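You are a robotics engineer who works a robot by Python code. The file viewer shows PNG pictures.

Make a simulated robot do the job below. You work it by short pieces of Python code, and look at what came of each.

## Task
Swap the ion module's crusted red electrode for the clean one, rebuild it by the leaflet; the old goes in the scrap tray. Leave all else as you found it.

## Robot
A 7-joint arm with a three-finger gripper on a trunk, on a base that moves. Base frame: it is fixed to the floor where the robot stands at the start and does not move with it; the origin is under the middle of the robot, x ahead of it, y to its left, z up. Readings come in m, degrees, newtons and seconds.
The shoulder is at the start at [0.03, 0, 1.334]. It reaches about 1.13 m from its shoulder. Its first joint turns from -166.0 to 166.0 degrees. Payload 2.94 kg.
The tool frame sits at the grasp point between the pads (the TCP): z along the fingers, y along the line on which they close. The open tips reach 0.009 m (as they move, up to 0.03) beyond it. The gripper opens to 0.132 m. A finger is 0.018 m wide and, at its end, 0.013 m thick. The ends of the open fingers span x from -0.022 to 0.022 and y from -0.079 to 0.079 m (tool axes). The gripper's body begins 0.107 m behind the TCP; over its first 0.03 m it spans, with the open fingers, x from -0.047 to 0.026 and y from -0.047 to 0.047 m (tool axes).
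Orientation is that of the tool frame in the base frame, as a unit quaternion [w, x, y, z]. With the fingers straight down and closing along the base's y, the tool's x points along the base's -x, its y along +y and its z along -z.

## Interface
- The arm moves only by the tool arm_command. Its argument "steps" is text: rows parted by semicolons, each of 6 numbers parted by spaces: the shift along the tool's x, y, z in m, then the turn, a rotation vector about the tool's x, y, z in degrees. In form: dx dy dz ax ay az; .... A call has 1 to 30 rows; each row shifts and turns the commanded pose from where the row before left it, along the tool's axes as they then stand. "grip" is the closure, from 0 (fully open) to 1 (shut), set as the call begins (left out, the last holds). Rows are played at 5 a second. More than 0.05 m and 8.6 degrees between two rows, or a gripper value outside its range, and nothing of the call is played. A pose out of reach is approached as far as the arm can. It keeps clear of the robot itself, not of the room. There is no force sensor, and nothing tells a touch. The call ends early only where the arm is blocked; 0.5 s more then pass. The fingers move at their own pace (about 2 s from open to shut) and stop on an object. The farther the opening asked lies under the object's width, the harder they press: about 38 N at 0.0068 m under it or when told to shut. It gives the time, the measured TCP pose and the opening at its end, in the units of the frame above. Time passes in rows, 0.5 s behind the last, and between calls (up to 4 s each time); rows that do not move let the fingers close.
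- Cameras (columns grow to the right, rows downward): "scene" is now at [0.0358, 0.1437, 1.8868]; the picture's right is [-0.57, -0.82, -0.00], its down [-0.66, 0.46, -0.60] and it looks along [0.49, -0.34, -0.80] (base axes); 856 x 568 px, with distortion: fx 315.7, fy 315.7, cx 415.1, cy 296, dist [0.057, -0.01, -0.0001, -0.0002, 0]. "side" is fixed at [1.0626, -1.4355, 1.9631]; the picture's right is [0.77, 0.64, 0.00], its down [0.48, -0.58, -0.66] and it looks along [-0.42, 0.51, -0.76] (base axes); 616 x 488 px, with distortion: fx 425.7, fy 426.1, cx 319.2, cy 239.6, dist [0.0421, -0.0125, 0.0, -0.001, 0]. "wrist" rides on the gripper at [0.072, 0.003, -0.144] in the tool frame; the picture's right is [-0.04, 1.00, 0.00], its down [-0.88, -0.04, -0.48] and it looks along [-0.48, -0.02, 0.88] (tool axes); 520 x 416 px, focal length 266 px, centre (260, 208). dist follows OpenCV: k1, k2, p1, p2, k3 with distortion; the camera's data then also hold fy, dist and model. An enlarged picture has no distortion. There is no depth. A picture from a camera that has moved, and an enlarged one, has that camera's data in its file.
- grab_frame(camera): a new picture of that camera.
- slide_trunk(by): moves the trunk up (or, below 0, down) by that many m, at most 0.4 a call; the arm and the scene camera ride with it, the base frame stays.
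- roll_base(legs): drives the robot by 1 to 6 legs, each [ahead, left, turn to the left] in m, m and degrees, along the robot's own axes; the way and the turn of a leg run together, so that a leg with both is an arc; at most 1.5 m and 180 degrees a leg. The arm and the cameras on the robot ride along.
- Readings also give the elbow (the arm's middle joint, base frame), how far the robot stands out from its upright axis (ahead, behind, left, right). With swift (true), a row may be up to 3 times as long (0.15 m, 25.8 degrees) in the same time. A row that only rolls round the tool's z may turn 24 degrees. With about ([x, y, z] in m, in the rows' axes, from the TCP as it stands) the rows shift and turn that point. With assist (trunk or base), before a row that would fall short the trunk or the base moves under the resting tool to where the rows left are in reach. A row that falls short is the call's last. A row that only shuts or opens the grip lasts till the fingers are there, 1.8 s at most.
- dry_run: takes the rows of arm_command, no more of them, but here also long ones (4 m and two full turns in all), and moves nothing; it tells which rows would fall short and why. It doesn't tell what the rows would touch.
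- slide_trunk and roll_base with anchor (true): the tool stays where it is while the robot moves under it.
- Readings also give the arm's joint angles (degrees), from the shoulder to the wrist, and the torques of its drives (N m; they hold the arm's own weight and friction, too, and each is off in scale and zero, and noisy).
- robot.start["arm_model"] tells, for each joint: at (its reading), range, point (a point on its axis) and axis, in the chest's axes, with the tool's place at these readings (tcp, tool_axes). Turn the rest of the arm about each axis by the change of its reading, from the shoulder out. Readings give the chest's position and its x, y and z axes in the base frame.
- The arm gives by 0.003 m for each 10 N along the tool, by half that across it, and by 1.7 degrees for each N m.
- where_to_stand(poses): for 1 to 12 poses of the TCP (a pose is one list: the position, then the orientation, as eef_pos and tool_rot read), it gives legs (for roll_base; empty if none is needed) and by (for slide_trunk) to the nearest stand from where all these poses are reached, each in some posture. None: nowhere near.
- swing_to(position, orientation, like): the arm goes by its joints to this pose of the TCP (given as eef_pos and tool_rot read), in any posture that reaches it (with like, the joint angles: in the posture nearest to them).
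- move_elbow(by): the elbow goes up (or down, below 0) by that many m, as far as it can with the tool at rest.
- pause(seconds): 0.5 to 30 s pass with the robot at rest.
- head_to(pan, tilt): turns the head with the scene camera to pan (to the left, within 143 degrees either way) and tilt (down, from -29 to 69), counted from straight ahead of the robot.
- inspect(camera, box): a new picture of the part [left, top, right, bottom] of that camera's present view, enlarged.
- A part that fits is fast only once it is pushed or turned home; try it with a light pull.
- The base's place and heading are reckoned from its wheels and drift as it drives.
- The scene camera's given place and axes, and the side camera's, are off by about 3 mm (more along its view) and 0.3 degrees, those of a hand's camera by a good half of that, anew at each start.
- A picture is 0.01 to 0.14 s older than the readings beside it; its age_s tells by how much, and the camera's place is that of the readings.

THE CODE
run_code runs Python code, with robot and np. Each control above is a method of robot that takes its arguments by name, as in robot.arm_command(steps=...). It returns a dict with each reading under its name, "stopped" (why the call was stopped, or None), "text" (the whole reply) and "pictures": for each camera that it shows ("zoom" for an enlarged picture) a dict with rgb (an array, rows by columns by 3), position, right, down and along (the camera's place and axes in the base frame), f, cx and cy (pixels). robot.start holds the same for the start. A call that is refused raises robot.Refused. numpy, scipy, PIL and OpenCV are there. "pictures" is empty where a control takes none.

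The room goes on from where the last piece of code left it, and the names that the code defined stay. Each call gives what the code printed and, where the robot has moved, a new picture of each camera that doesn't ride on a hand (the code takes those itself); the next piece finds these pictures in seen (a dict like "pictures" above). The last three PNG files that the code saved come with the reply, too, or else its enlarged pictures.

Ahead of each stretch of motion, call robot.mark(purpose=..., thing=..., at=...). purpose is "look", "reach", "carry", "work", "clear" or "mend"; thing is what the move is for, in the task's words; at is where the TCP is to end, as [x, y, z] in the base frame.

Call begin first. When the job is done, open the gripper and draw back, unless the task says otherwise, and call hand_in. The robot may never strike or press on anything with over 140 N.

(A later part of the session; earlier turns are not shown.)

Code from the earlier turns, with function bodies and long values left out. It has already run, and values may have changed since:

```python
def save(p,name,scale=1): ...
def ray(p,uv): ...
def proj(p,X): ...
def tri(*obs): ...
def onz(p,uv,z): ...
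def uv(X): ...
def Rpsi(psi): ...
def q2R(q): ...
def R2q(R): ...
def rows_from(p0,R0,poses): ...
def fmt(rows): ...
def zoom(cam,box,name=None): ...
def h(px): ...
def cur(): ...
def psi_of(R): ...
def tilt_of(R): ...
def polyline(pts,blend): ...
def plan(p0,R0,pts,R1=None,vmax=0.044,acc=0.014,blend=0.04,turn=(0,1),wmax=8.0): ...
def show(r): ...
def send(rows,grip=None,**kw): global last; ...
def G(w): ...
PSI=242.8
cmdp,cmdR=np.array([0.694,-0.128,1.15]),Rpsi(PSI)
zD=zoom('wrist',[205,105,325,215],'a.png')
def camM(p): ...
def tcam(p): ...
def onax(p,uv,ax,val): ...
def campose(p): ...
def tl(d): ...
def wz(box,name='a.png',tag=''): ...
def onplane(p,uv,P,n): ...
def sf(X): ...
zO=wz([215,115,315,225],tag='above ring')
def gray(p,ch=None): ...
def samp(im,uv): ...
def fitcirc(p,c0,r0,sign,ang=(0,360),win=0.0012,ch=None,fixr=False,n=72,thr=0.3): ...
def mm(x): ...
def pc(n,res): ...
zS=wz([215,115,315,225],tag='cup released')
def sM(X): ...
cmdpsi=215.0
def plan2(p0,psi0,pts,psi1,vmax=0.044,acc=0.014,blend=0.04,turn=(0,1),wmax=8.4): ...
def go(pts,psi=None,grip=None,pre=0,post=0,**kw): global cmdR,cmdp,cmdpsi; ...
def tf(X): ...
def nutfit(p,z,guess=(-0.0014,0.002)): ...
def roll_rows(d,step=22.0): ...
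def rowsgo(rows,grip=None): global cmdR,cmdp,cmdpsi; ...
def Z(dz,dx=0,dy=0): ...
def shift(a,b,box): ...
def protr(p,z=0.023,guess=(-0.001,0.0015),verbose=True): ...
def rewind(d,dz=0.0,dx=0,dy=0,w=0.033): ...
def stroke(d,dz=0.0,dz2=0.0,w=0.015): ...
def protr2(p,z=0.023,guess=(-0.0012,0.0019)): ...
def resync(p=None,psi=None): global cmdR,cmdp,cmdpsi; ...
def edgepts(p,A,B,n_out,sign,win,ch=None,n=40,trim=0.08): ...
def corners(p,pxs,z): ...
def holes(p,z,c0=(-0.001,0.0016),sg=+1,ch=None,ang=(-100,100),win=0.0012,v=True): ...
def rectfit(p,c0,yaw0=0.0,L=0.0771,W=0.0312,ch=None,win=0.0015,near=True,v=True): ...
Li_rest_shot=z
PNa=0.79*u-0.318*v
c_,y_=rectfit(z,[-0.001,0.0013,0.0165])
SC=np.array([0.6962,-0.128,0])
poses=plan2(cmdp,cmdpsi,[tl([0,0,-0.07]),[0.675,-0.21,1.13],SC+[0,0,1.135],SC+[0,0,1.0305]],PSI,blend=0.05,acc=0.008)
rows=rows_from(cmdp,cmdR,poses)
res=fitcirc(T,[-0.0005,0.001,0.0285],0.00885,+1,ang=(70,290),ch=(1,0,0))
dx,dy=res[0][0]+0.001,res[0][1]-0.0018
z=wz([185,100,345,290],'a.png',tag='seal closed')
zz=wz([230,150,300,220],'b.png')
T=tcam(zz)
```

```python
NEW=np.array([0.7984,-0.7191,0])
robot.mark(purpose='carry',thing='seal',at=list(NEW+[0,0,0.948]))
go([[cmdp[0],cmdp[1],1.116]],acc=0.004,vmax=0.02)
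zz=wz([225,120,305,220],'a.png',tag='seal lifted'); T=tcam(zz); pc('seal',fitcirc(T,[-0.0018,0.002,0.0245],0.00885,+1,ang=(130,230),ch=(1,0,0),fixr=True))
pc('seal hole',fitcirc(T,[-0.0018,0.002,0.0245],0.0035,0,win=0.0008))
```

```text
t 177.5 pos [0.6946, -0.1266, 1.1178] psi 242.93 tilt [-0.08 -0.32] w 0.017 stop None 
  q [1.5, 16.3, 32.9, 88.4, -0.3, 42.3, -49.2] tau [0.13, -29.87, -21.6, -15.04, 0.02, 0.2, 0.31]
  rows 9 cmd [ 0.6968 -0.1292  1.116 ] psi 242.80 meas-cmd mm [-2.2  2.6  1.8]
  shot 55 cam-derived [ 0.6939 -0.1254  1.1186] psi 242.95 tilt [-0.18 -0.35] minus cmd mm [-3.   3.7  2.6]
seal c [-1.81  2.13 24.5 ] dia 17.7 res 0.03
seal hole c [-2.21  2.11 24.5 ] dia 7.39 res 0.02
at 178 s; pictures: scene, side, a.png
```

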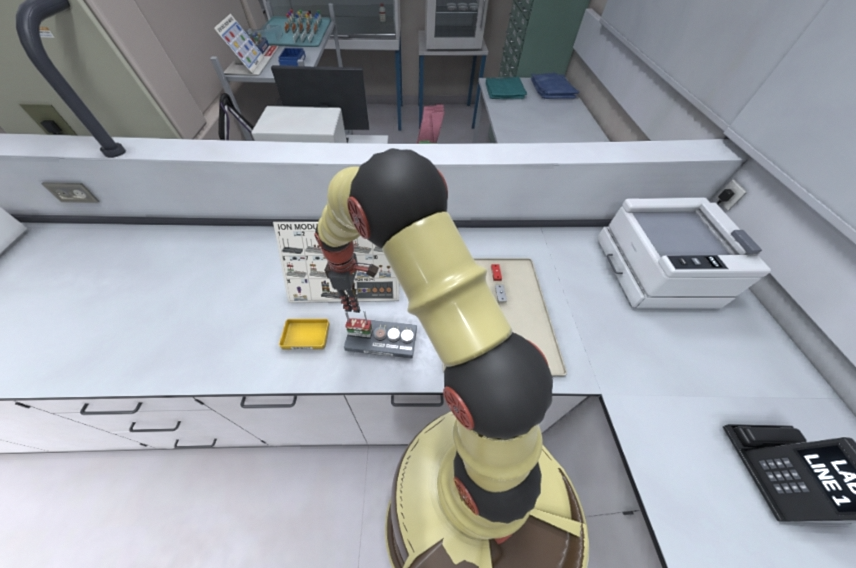

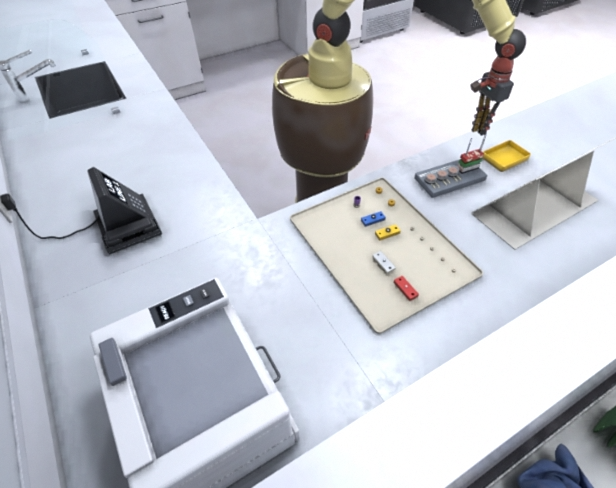

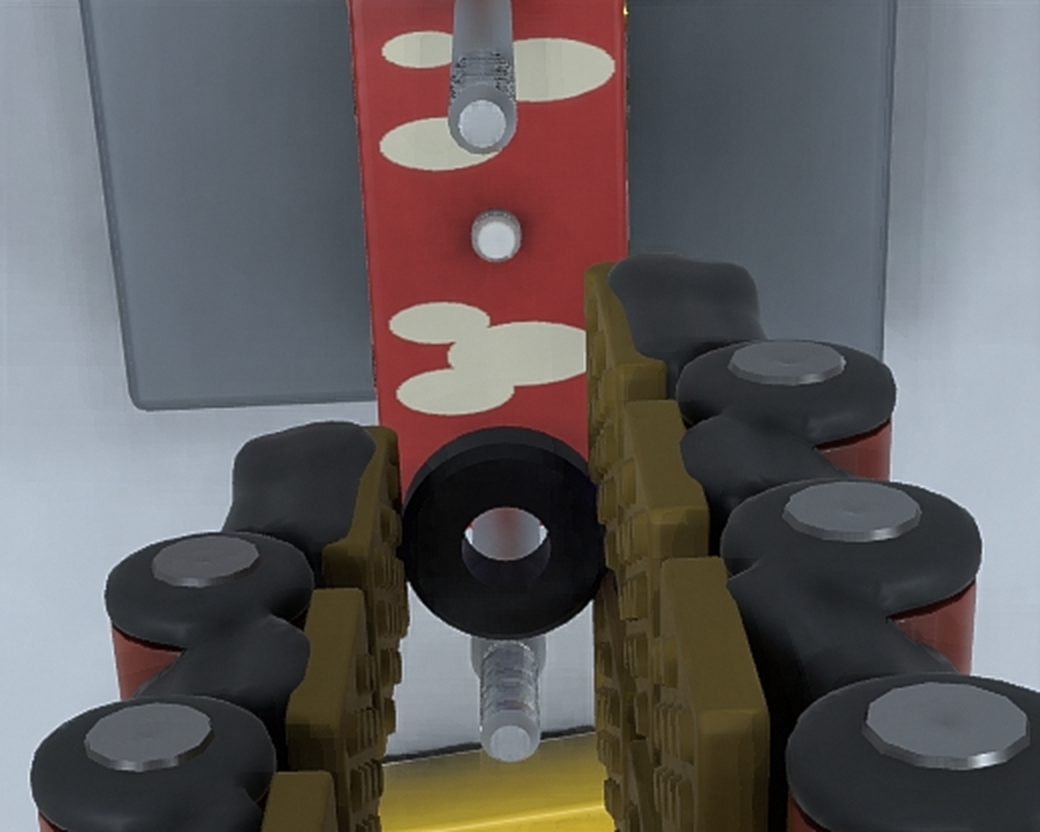

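```python
seal_shot=zz
pc('seal hole bottom',fitcirc(T,[-0.002,0.002,0.030],0.0037,-1,win=0.0008,ang=(130,230),fixr=True))
go([[0.70,-0.19,1.122],[0.795,-0.69,1.02],NEW+[0,0,0.962]],psi=160.3,blend=0.07,acc=0.009)
z=wz([205,100,325,260],'a.png',tag='seal above new'); holes(z,0.045,c0=(-0.0015,0.002),win=0.002,ang=(0,360))
zz=wz([230,140,300,220],'b.png')
```

```text
seal hole bottom c [-2.06  2.15 30.  ] dia 7.4 res 0.02
t 182.5 pos [0.7977, -0.7175, 0.965] psi 160.66 tilt [ 0.19 -0.26] w 0.0166 stop None 
  q [49.7, 63.5, 17.1, 43.0, 0.0, 55.7, -15.3] tau [-0.07, -45.65, -25.51, -18.75, 0.12, 0.21, 0.13]
  rows 19 cmd [ 0.7984 -0.7191  0.962 ] psi 160.30 meas-cmd mm [-0.7  1.6  3. ]
  shot 56 cam-derived [ 0.7961 -0.7163  0.9636] psi 160.74 tilt [ 0.12 -0.21] minus cmd mm [-2.3  2.8  1.6]
holes dia 7.6 9.42 res 0.08 0.07 | at given z [-2.13  2.27 45.  ] pitch 59.45 | scaled [-2.44  2.27 45.79] yaw 0.29
  shot 57 cam-derived [ 0.7961 -0.7163  0.9636] psi 160.74 tilt [ 0.12 -0.21] minus cmd mm [-2.3  2.8  1.6]
at 183 s; pictures: scene, side, a.png, b.png
```

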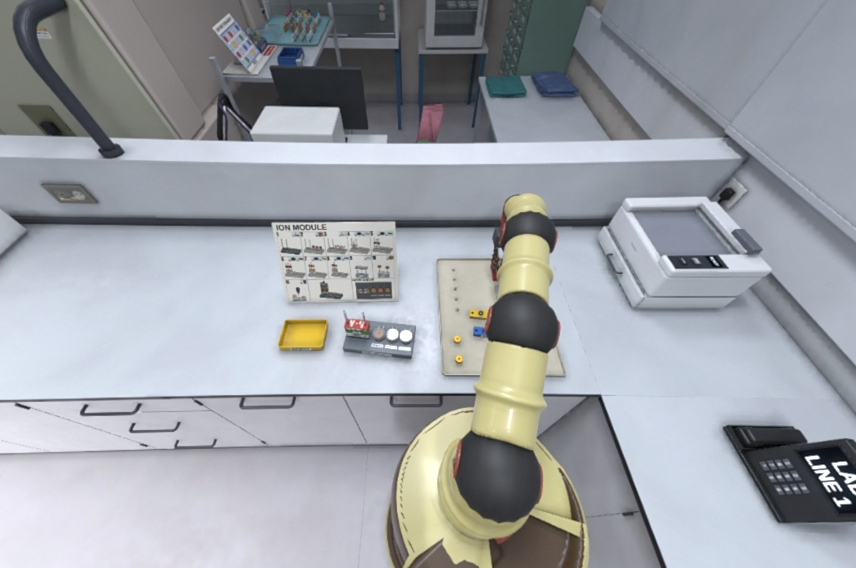

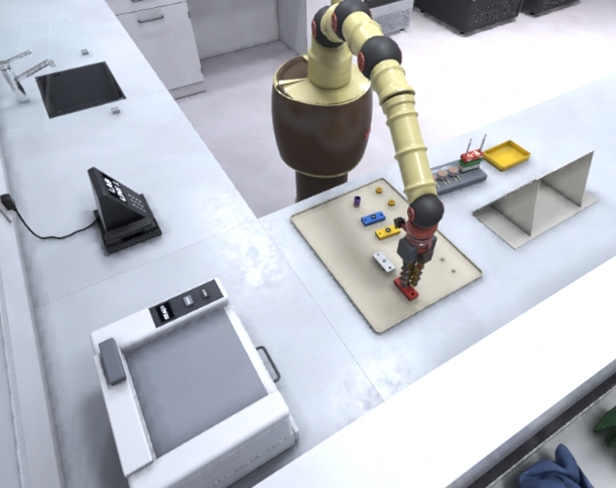

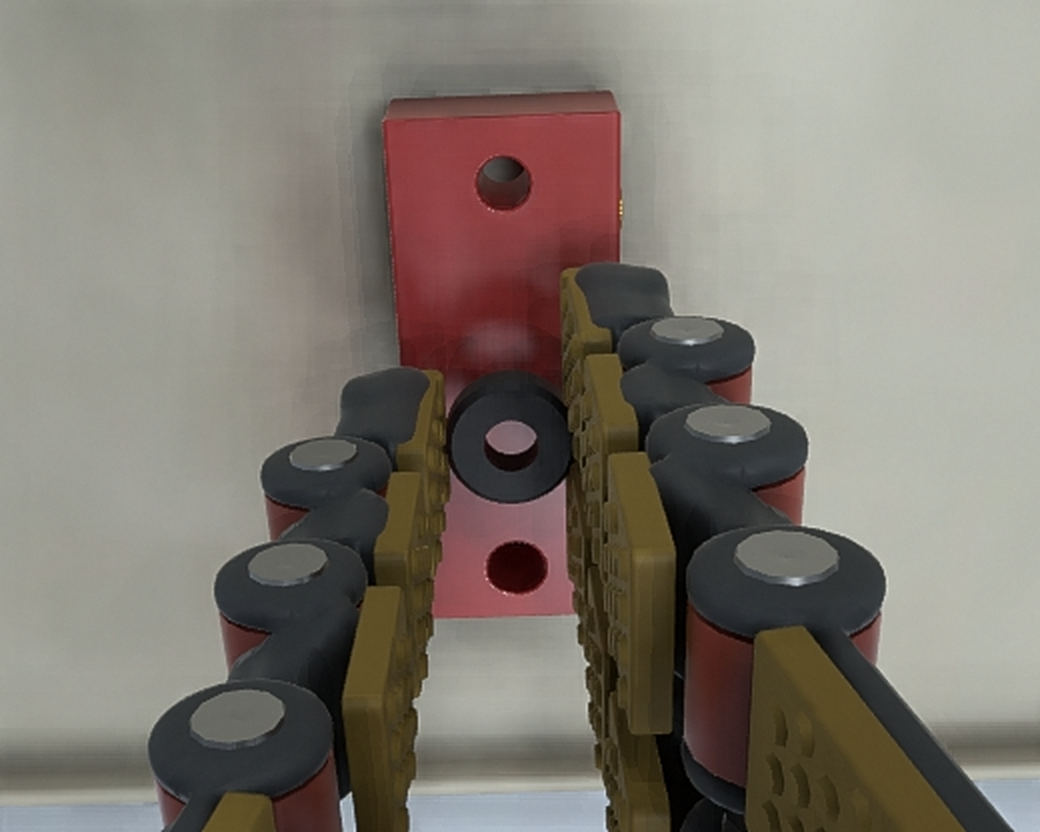

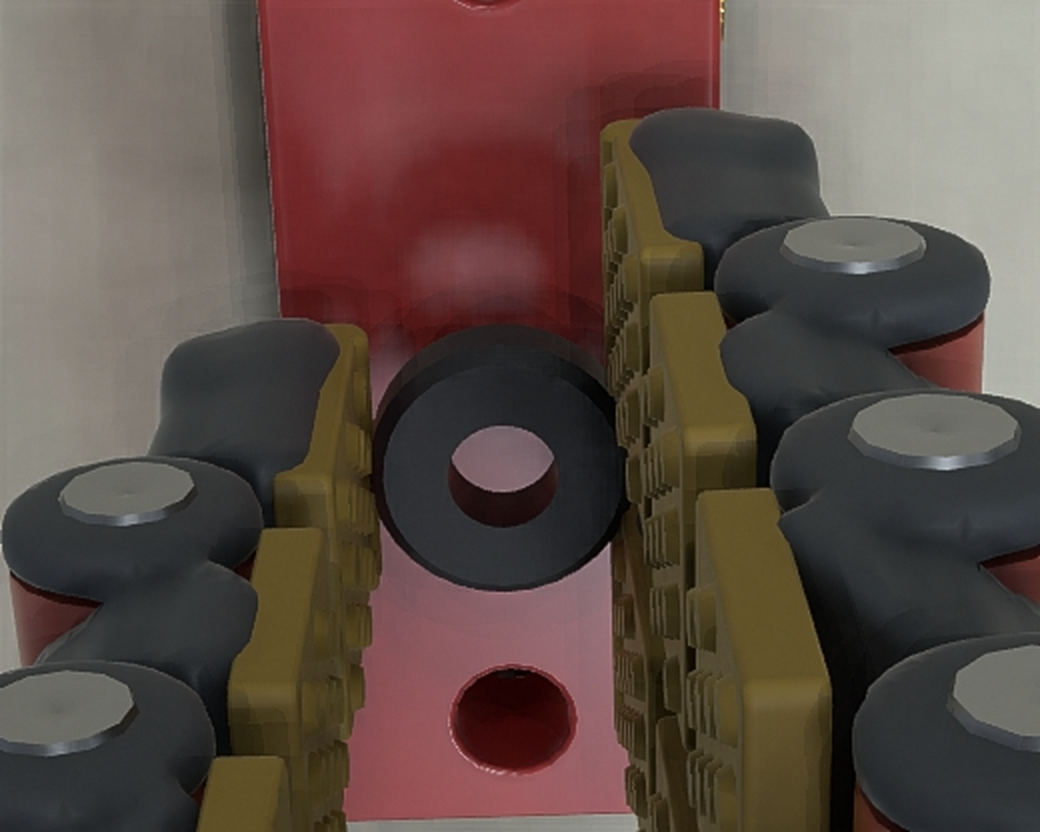

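```python
go([tl([-0.0002,0.0001,0.0156])],acc=0.003,vmax=0.006)
z=wz([205,100,325,260],'a.png',tag='seal on new'); holes(z,0.030,c0=(-0.002,0.002),win=0.0015,ang=(0,360))
zz=wz([230,140,300,220],'b.png')
```

```text
t 183.7 pos [0.797, -0.7171, 0.9504] psi 160.66 tilt [ 0.19 -0.26] w 0.0166 stop None 
  q [49.7, 64.9, 17.1, 42.3, 0.0, 55.1, -15.3] tau [0.35, -44.98, -23.78, -17.49, 0.05, 0.29, 0.19]
  rows 4 cmd [ 0.7986 -0.7191  0.9464] psi 160.30 meas-cmd mm [-1.6  2.   4. ]
  shot 58 cam-derived [ 0.7962 -0.7154  0.9499] psi 160.70 tilt [ 0.05 -0.2 ] minus cmd mm [-2.4  3.6  3.5]
holes dia 7.64 9.4 res 0.07 0.07 | at given z [-2.04  2.08 30.  ] pitch 59.34 | scaled [-2.49  2.07 31.05] yaw 0.28
  shot 59 cam-derived [ 0.7962 -0.7154  0.9499] psi 160.70 tilt [ 0.05 -0.2 ] minus cmd mm [-2.4  3.6  3.5]
at 184 s; pictures: scene, side, a.png, b.png
```

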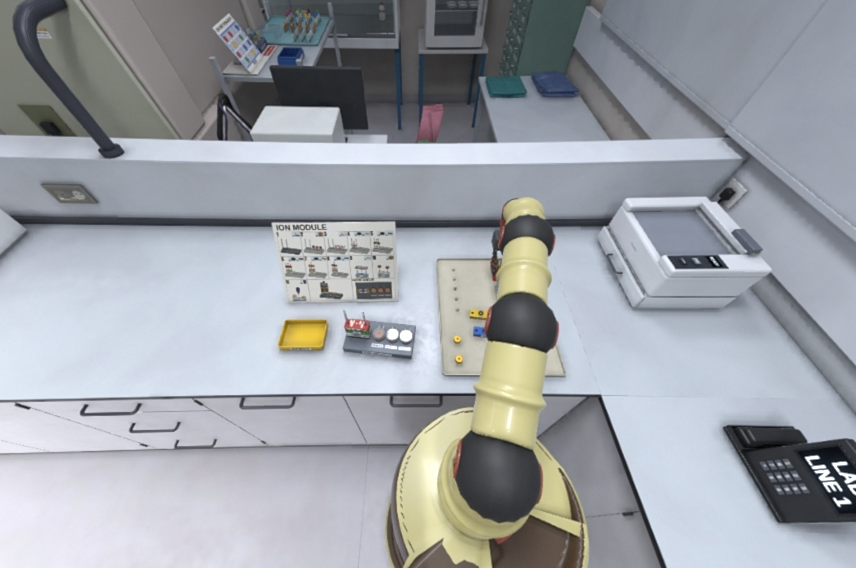

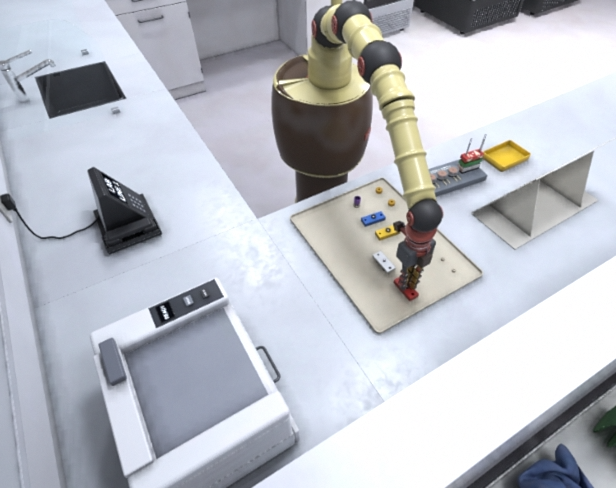

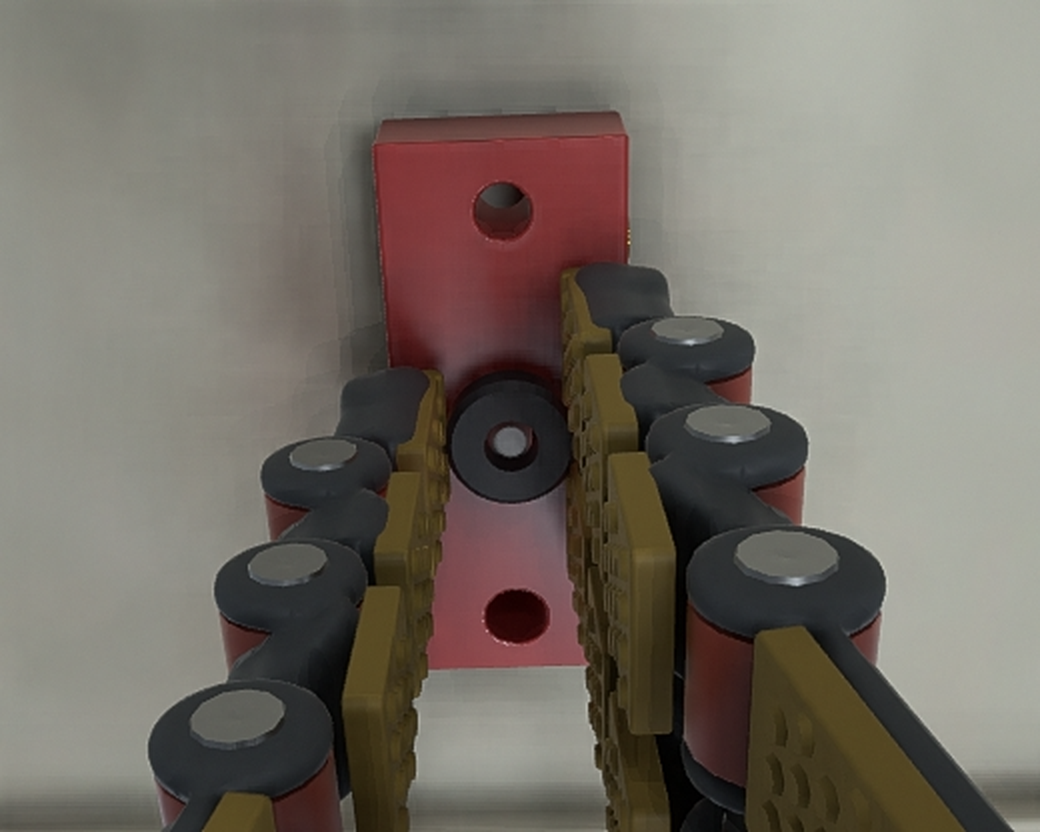

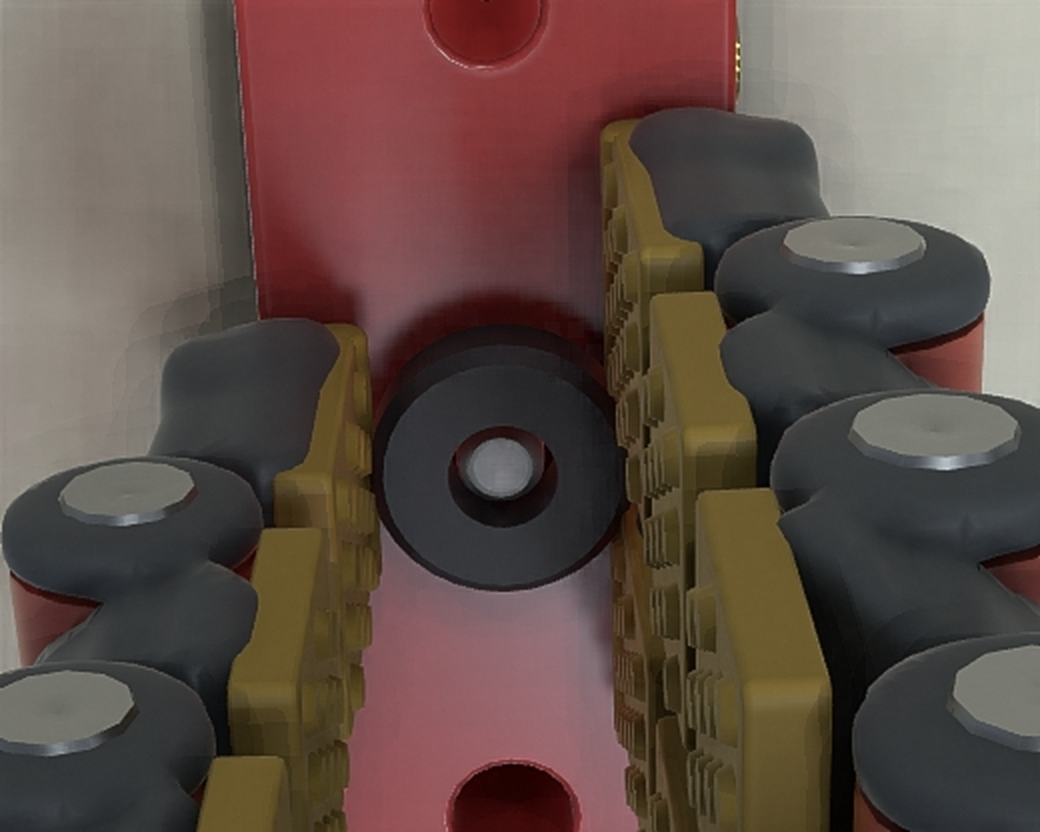

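```python
robot.mark(purpose='clear',thing='seal',at=list(tl([0,0,-0.05])))
new_seal_pose=(cmdp.copy(),cmdpsi)
send([Z(0)],grip=G(0.046))
z=wz([185,100,345,290],'b.png',tag='seal released'); newshot=z; rectfit(z,[-0.002,0.002,0.030]); holes(z,0.030,c0=(-0.002,0.002),ang=(0,360))
SC=np.array([0.6966,-0.128,0])
robot.mark(purpose='reach',thing='crusted red electrode',at=list(SC+[0,0,1.013]))
go([tl([0,0,-0.06]),[0.705,-0.22,1.13],SC+[0,0,1.135],SC+[0,0,1.013]],psi=PSI,turn=(0.03,0.9),blend=0.05,acc=0.009)
z=wz([185,100,345,290],'a.png',tag='at old open'); rectfit(z,[-0.001,0.0013,0.0165]); holes(z,0.0165)
```

```text
t 184.9 pos [0.7969, -0.7174, 0.9501] psi 160.66 tilt [ 0.09 -0.13] w 0.0456 stop None 
  q [49.7, 65.2, 16.9, 42.0, 0.0, 55.5, -15.4] tau [-0.98, -46.27, -24.6, -17.56, 0.02, 0.05, 0.2]
  shot 60 cam-derived [ 0.7964 -0.7159  0.9487] psi 160.73 tilt [-0.12 -0.05] minus cmd mm [-2.3  3.2  2.3]
rect [-2.35  2.6  30.4 ] yaw 1.38 res 0.24 0.45
holes dia 8.47 8.09 res 0.23 0.2 | at given z [-2.02  2.11 30.  ] pitch 60.14 | scaled [-1.48  2.12 28.72] yaw -0.49
t 190.3 pos [0.6931, -0.1275, 1.0136] psi 242.93 tilt [-0.2  -0.12] w 0.0456 stop None 
  q [1.5, 24.2, 37.5, 85.6, 0.0, 32.6, -49.5] tau [0.34, -32.86, -20.75, -13.24, 0.08, 0.15, 0.15]
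  rows 22 cmd [ 0.6966 -0.128   1.013 ] psi 242.80 meas-cmd mm [-3.5  0.5  0.6]
  shot 61 cam-derived [ 0.6905 -0.1255  1.0137] psi 243.08 tilt [-0.2  -0.12] minus cmd mm [-6.1  2.5  0.7]
rect [-1.69  0.85 17.11] yaw 0.10 res 0.13 0.35
holes dia 8.0 9.46 res 0.07 0.09 | at given z [-1.62  0.88 16.5 ] pitch 59.39 | scaled [-2.    0.87 17.33] yaw -0.2
at 190 s; pictures: scene, side, b.png, a.png
```

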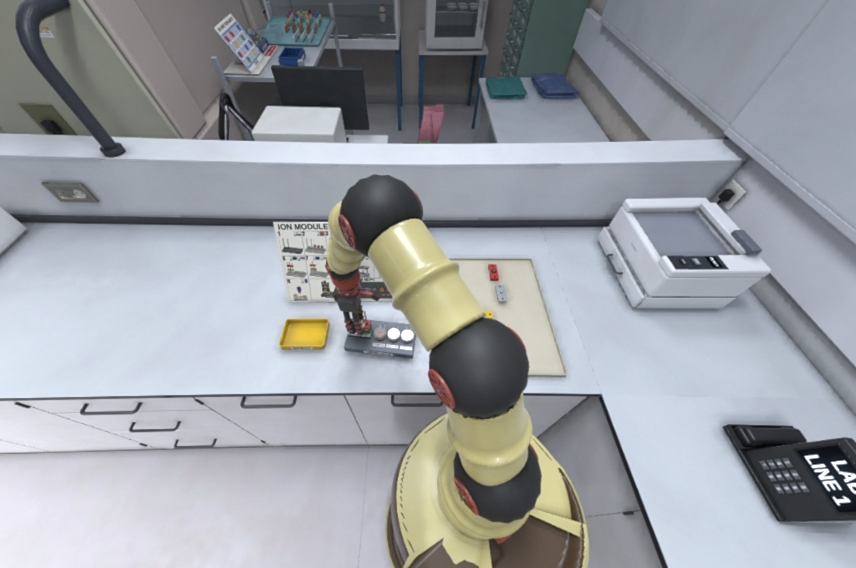

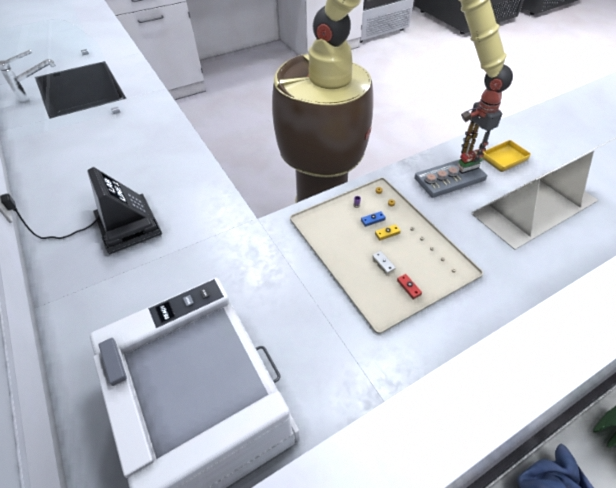

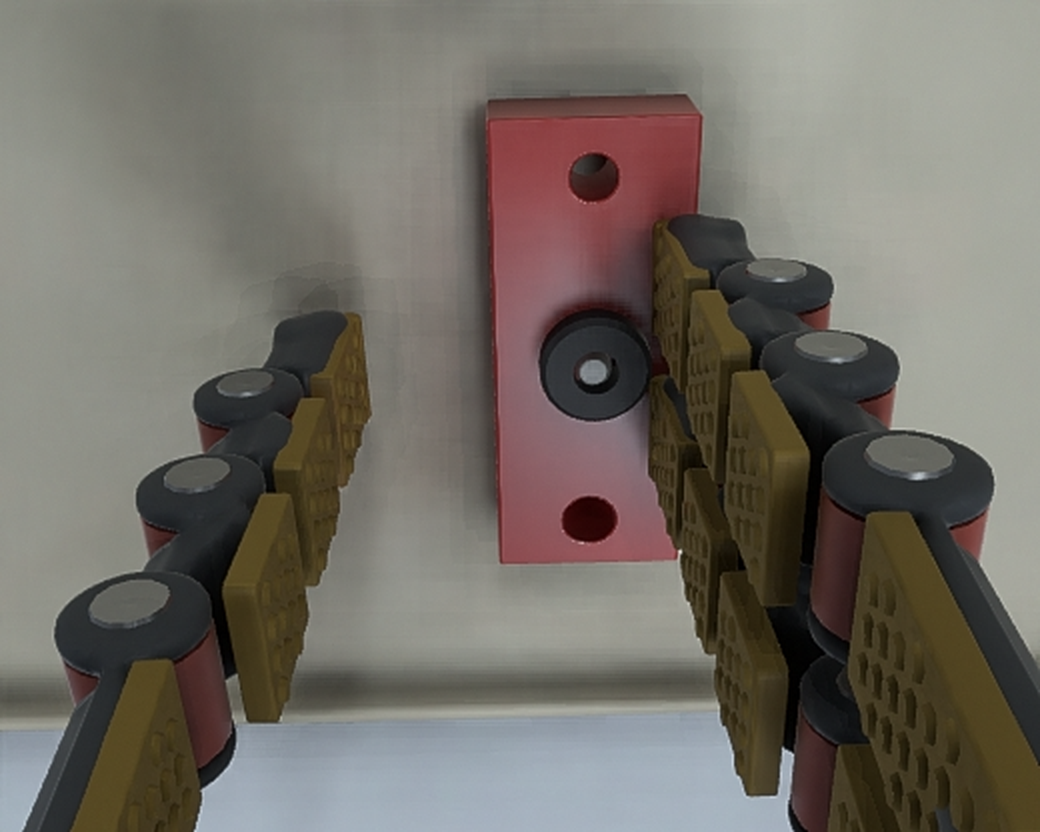

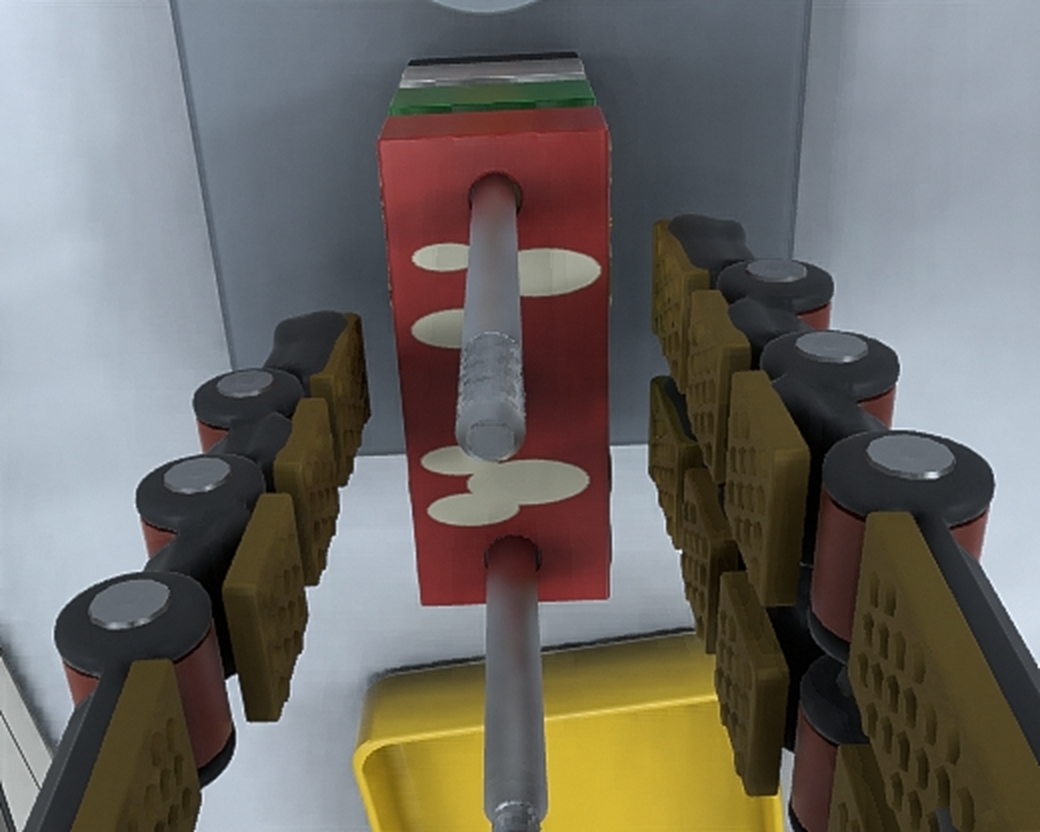

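```python
rowsgo([Z(0.0,-0.0007,-0.0004),Z(0),Z(0),Z(0)],grip=1.0)
z=wz([185,100,345,290],None,tag='old closed'); holes(z,0.0165); rectfit(z,[-0.001,0.0013,0.0165]); old_shot=z
old_pick=(cmdp.copy(),cmdpsi)
zt=zoom('scene',[265,305,345,360],'c.png')
robot.mark(purpose='carry',thing='crusted red electrode',at=[0.77,0.03,0.936])
go([[cmdp[0],cmdp[1],1.118]],acc=0.003,vmax=0.014)
z=wz([150,80,380,340],'a.png',tag='old lifted'); rectfit(z,[-0.001,0.0013,0.0165]); oldlift=z
zs=zoom('side',[448,110,538,185],'b.png')
rectfit(newshot,[-0.002,0.016,0.030],win=0.002); holes(newshot,0.030,c0=(-0.002,0.016),ang=(0,360),win=0.002)
```

```text
t 192.1 pos [0.6925, -0.1251, 1.0138] psi 242.93 tilt [ 0.02 -0.26] w 0.032 stop None 
  q [1.3, 24.2, 37.5, 85.5, -0.5, 32.5, -48.9] tau [0.36, -33.09, -21.36, -13.0, 0.04, 0.24, 0.18]
  rows 4 cmd [ 0.6973 -0.1276  1.013 ] psi 242.80 meas-cmd mm [-4.8  2.5  0.8] dpsi 0.13
  shot 62 cam-derived [ 0.6934 -0.1251  1.0144] psi 242.98 tilt [ 0.02 -0.49] minus cmd mm [-3.8  2.4  1.4]
holes dia 8.0 9.51 res 0.05 0.11 | at given z [-1.37  1.2  16.5 ] pitch 59.53 | scaled [-1.58  1.2  16.96] yaw -0.12
rect [-1.3   1.3  16.76] yaw 0.09 res 0.12 0.28
t 194.9 pos [0.6938, -0.1251, 1.1197] psi 242.93 tilt [ 0.02 -0.26] w 0.032 stop None 
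  q [1.3, 15.9, 33.1, 88.4, -0.4, 42.3, -48.9] tau [0.08, -30.54, -21.01, -15.72, 0.07, 0.25, 0.17]
  rows 12 cmd [ 0.6973 -0.1276  1.118 ] psi 242.80 meas-cmd mm [-3.5  2.5  1.7]
  shot 63 cam-derived [ 0.6941 -0.1237  1.1205] psi 242.98 tilt [ 0.06 -0.4 ] minus cmd mm [-3.1  3.8  2.5]
rect [-1.21  1.21 16.61] yaw -0.52 res 0.17 0.32
rect [-2.71 15.27 30.23] yaw 0.88 res 0.09 0.24
holes dia 7.55 9.49 res 0.08 0.08 | at given z [-2.62 14.89 30.  ] pitch 59.52 | scaled [-2.84 14.93 30.53] yaw 0.97
at 195 s; pictures: scene, side, c.png, a.png, b.png
```

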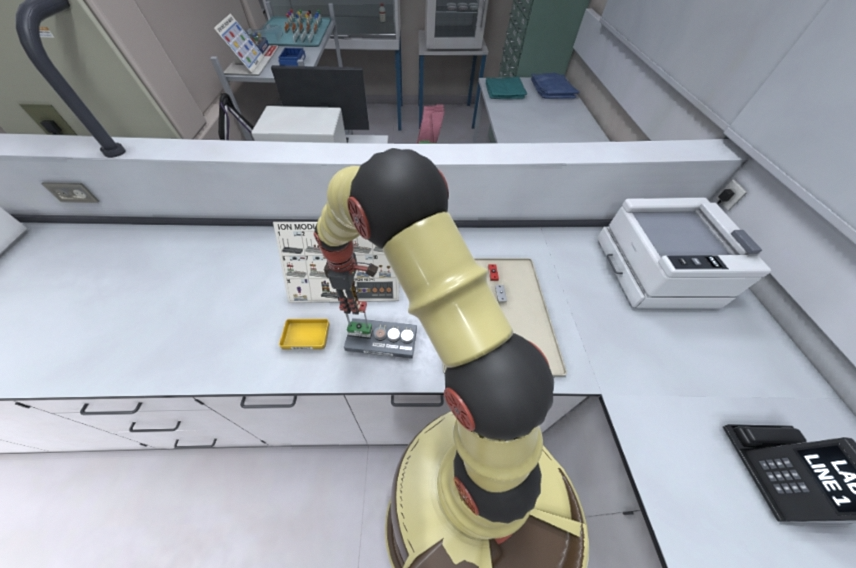

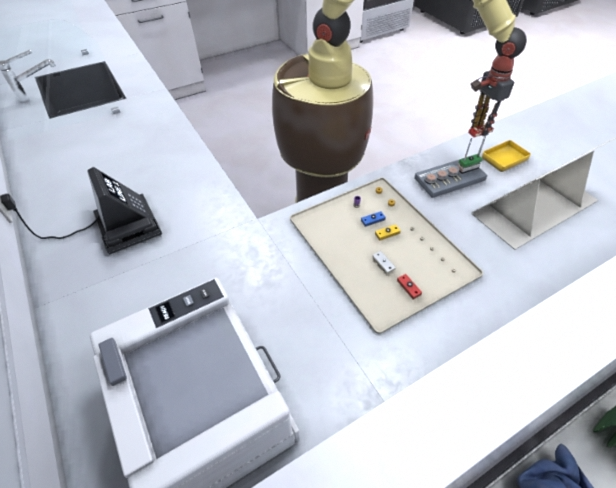

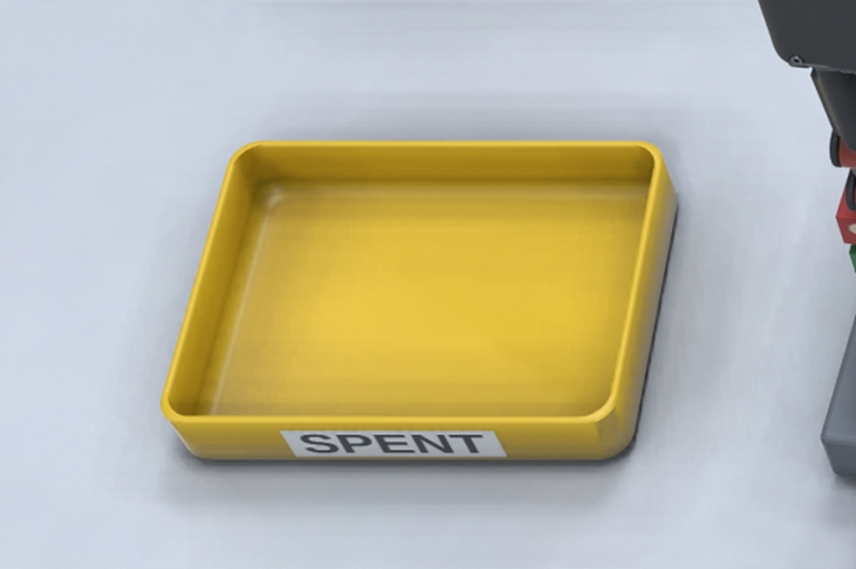

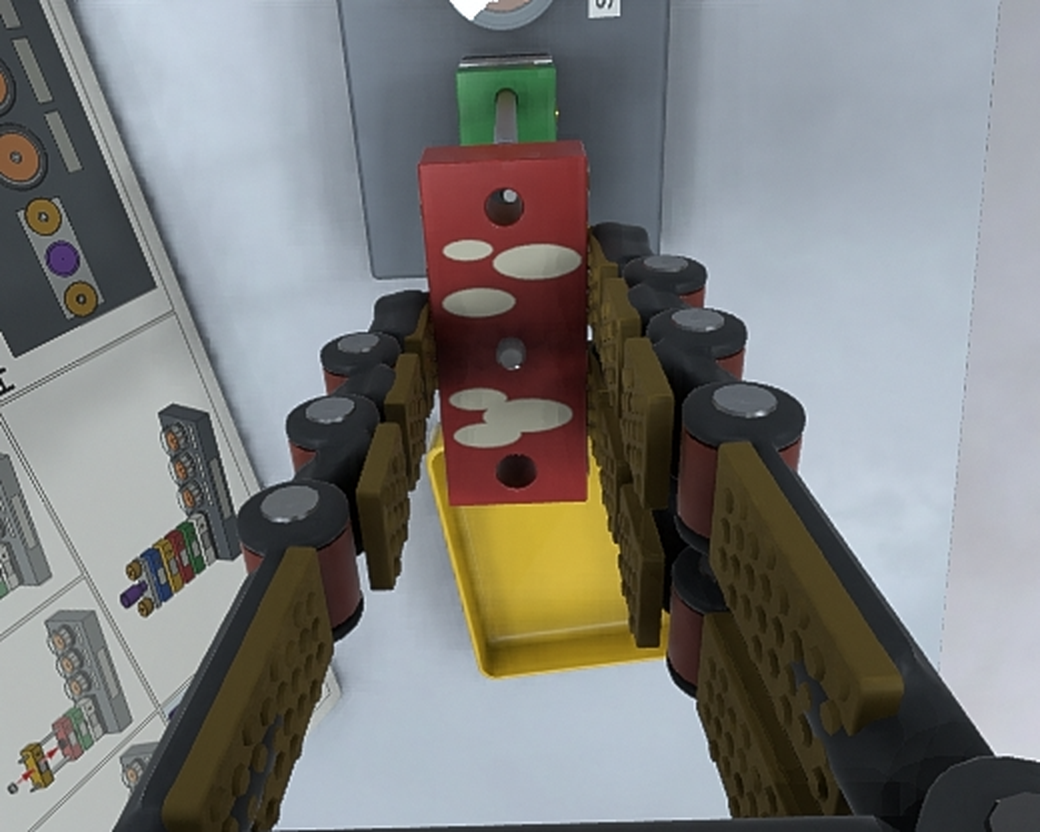

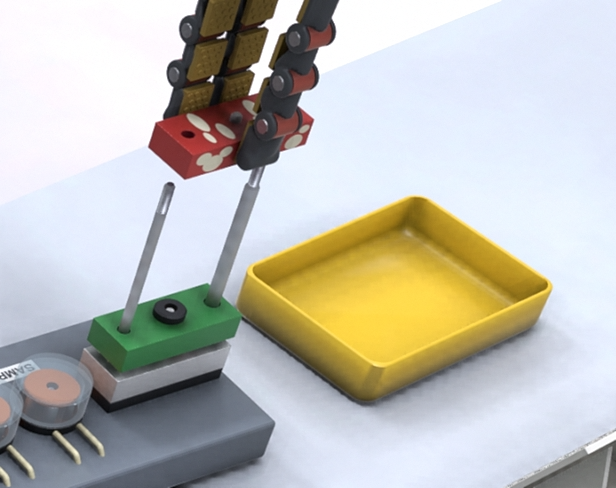

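```python
C=[tri((zt,a),(zs,b))[0] for a,b in [((158,419),(416,192)),((612,420),(240,268)),((662,142),(377,369)),((237,142),(556,283))]]
C=np.array(C); print(C,C.mean(0),np.linalg.norm(C[0]-C[1]),np.linalg.norm(C[1]-C[2]),np.degrees(np.arctan2(*(C[1]-C[0]+C[2]-C[3])[[1,0]]))%360)
zr=C[:,2].mean(); C2=np.array([onz(zt,a,zr) for a in [(158,419),(612,420),(662,142),(237,142)]]); print(C2.mean(0))
# floor line at the back wall, outer foot at the front wall
n=np.cross(C2[2]-C2[3],[0,0,1]); n/=np.linalg.norm(n)
print('floor',onplane(zt,(450,182),C2[2]-n*0.003*np.sign(n@(C2[2]-C2[1])),n),'foot',onplane(zt,(400,459),C2[1],n))
print('wrist far-left',onz(oldlift,h((484,681)),zr),'near-left',onz(oldlift,h((425,452)),zr))
```

```text
[[ 0.7417  0.1454  0.9293]
 [ 0.6914  0.0055  0.9298]
 [ 0.7939 -0.0296  0.9288]
 [ 0.8428  0.1095  0.9306]] [0.7675 0.0577 0.9296] 0.14861895709215742 0.10832868729808272 250.43908619174908
[0.7647 0.0561 0.9296]
floor [0.8143 0.044  0.9083] foot [0.7146 0.0765 0.9022]
wrist far-left [0.8396 0.1094 0.9296] near-left [ 0.7909 -0.0284  0.9296]
at 195 s; pictures: none, as the robot has not moved
```

```python
TR=np.array([0.768,0.0535,0])
go([[0.742,-0.015,1.122],TR+[0,0,1.03],TR+[0,0,0.9355]],psi=250,blend=0.06,acc=0.007)
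z=wz([130,60,400,310],'a.png',tag='old in tray'); 
z=wz([185,100,345,290],None); rectfit(z,[-0.001,0.0013,0.0165])
```

```text
t 197.8 pos [0.7644, 0.0557, 0.9397] psi 249.89 tilt [ 0.17 -0.44] w 0.032 stop None 
  q [-11.9, 48.1, 29.0, 61.7, -0.5, 40.8, -42.6] tau [0.91, -36.65, -19.71, -12.56, 0.34, -0.36, 0.28]
  rows 13 cmd [0.768  0.0535 0.9355] psi 250.00 meas-cmd mm [-3.6  2.2  4.2]
  shot 64 cam-derived [0.7629 0.0572 0.9396] psi 249.79 tilt [ 0.11 -0.46] minus cmd mm [-5.1  3.7  4.1]
  shot 65 cam-derived [0.7629 0.0572 0.9396] psi 249.79 tilt [ 0.11 -0.46] minus cmd mm [-5.1  3.7  4.1]
rect [-1.39  1.38 20.06] yaw 0.64 res 0.1 0.22
at 198 s; pictures: scene, side, a.png
```

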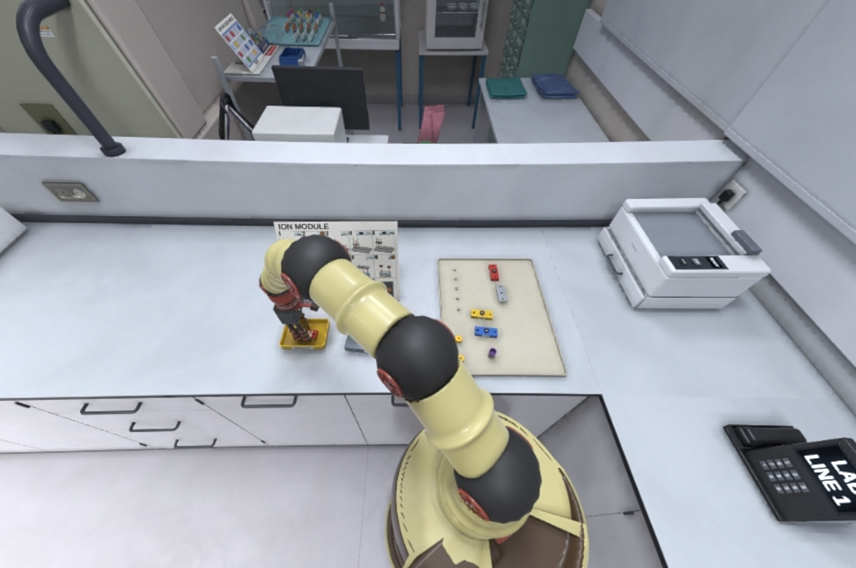

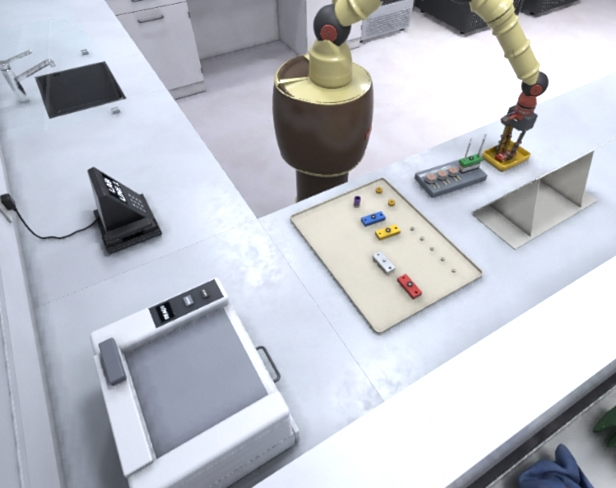

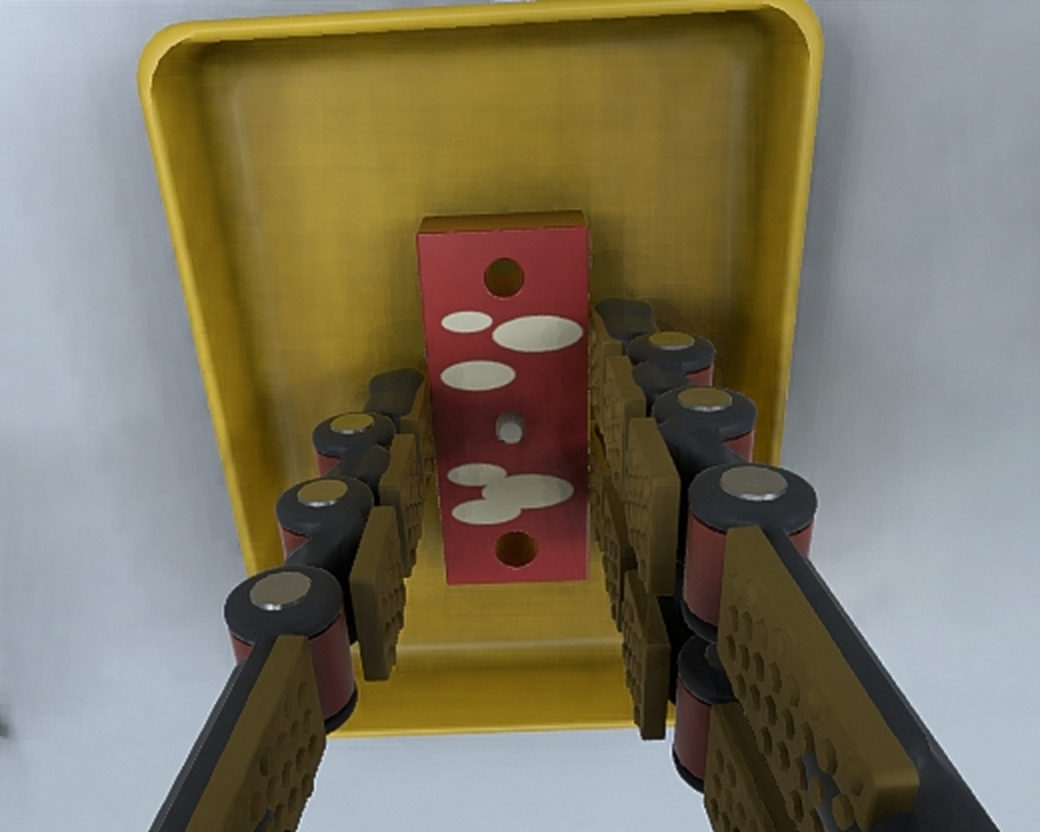

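```python
robot.mark(purpose='clear',thing='crusted red electrode',at=list(tl([0,0,-0.06])))
rowsgo([Z(-0.003),Z(0),Z(0)],grip=G(0.048))
z=wz([130,60,400,310],'b.png',tag='old released')
NEW=np.array([0.8047,-0.7067,0])
robot.mark(purpose='reach',thing='clean red electrode',at=list(NEW+[0,0,0.934]))
go([tl([0,0,-0.10]),[0.742,-0.02,1.13],[0.715,-0.25,1.135],NEW+[0,0,1.04],NEW+[0,0,0.9345]],psi=159.2,turn=(0.08,0.96),blend=0.06,acc=0.009)
z=wz([185,100,345,290],'a.png',tag='at new open'); rectfit(z,[-0.001,0.0013,0.018],win=0.0025); holes(z,0.018,ang=(0,360),win=0.002)
```

```text
t 198.9 pos [0.7632, 0.0564, 0.9402] psi 250.37 tilt [ 0.17 -0.44] w 0.048 stop None 
  q [-11.9, 47.9, 29.2, 62.0, -0.5, 40.7, -43.1] tau [0.88, -41.18, -23.36, -15.64, -0.01, 0.33, 0.13]
  rows 3 cmd [0.768  0.0535 0.9385] psi 250.00 meas-cmd mm [-4.8  2.9  1.7] dpsi 0.37
  shot 66 cam-derived [0.7635 0.0584 0.9379] psi 250.45 tilt [ 0.01 -0.39] minus cmd mm [-4.5  4.9 -0.6]
t 205.5 pos [0.8048, -0.7045, 0.9367] psi 159.49 tilt [-0.02 -0.11] w 0.048 stop None 
  q [48.6, 66.2, 17.2, 41.4, 0.1, 54.8, -13.1] tau [-0.53, -46.6, -24.98, -18.33, 0.08, 0.26, 0.17]
  rows 27 cmd [ 0.8047 -0.7067  0.9345] psi 159.20 meas-cmd mm [0.1 2.2 2.2]
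  shot 67 cam-derived [ 0.804  -0.7015  0.937 ] psi 159.43 tilt [-0.04 -0.11] minus cmd mm [-0.7  5.2  2.5]
rect [ 0.75 -0.19 17.56] yaw -0.07 res 0.1 0.29
holes dia 7.39 9.43 res 0.07 0.09 | at given z [ 0.46 -0.42 18.  ] pitch 59.64 | scaled [ 0.39 -0.42 18.15] yaw -0.3
at 206 s; pictures: scene, side, b.png, a.png
```

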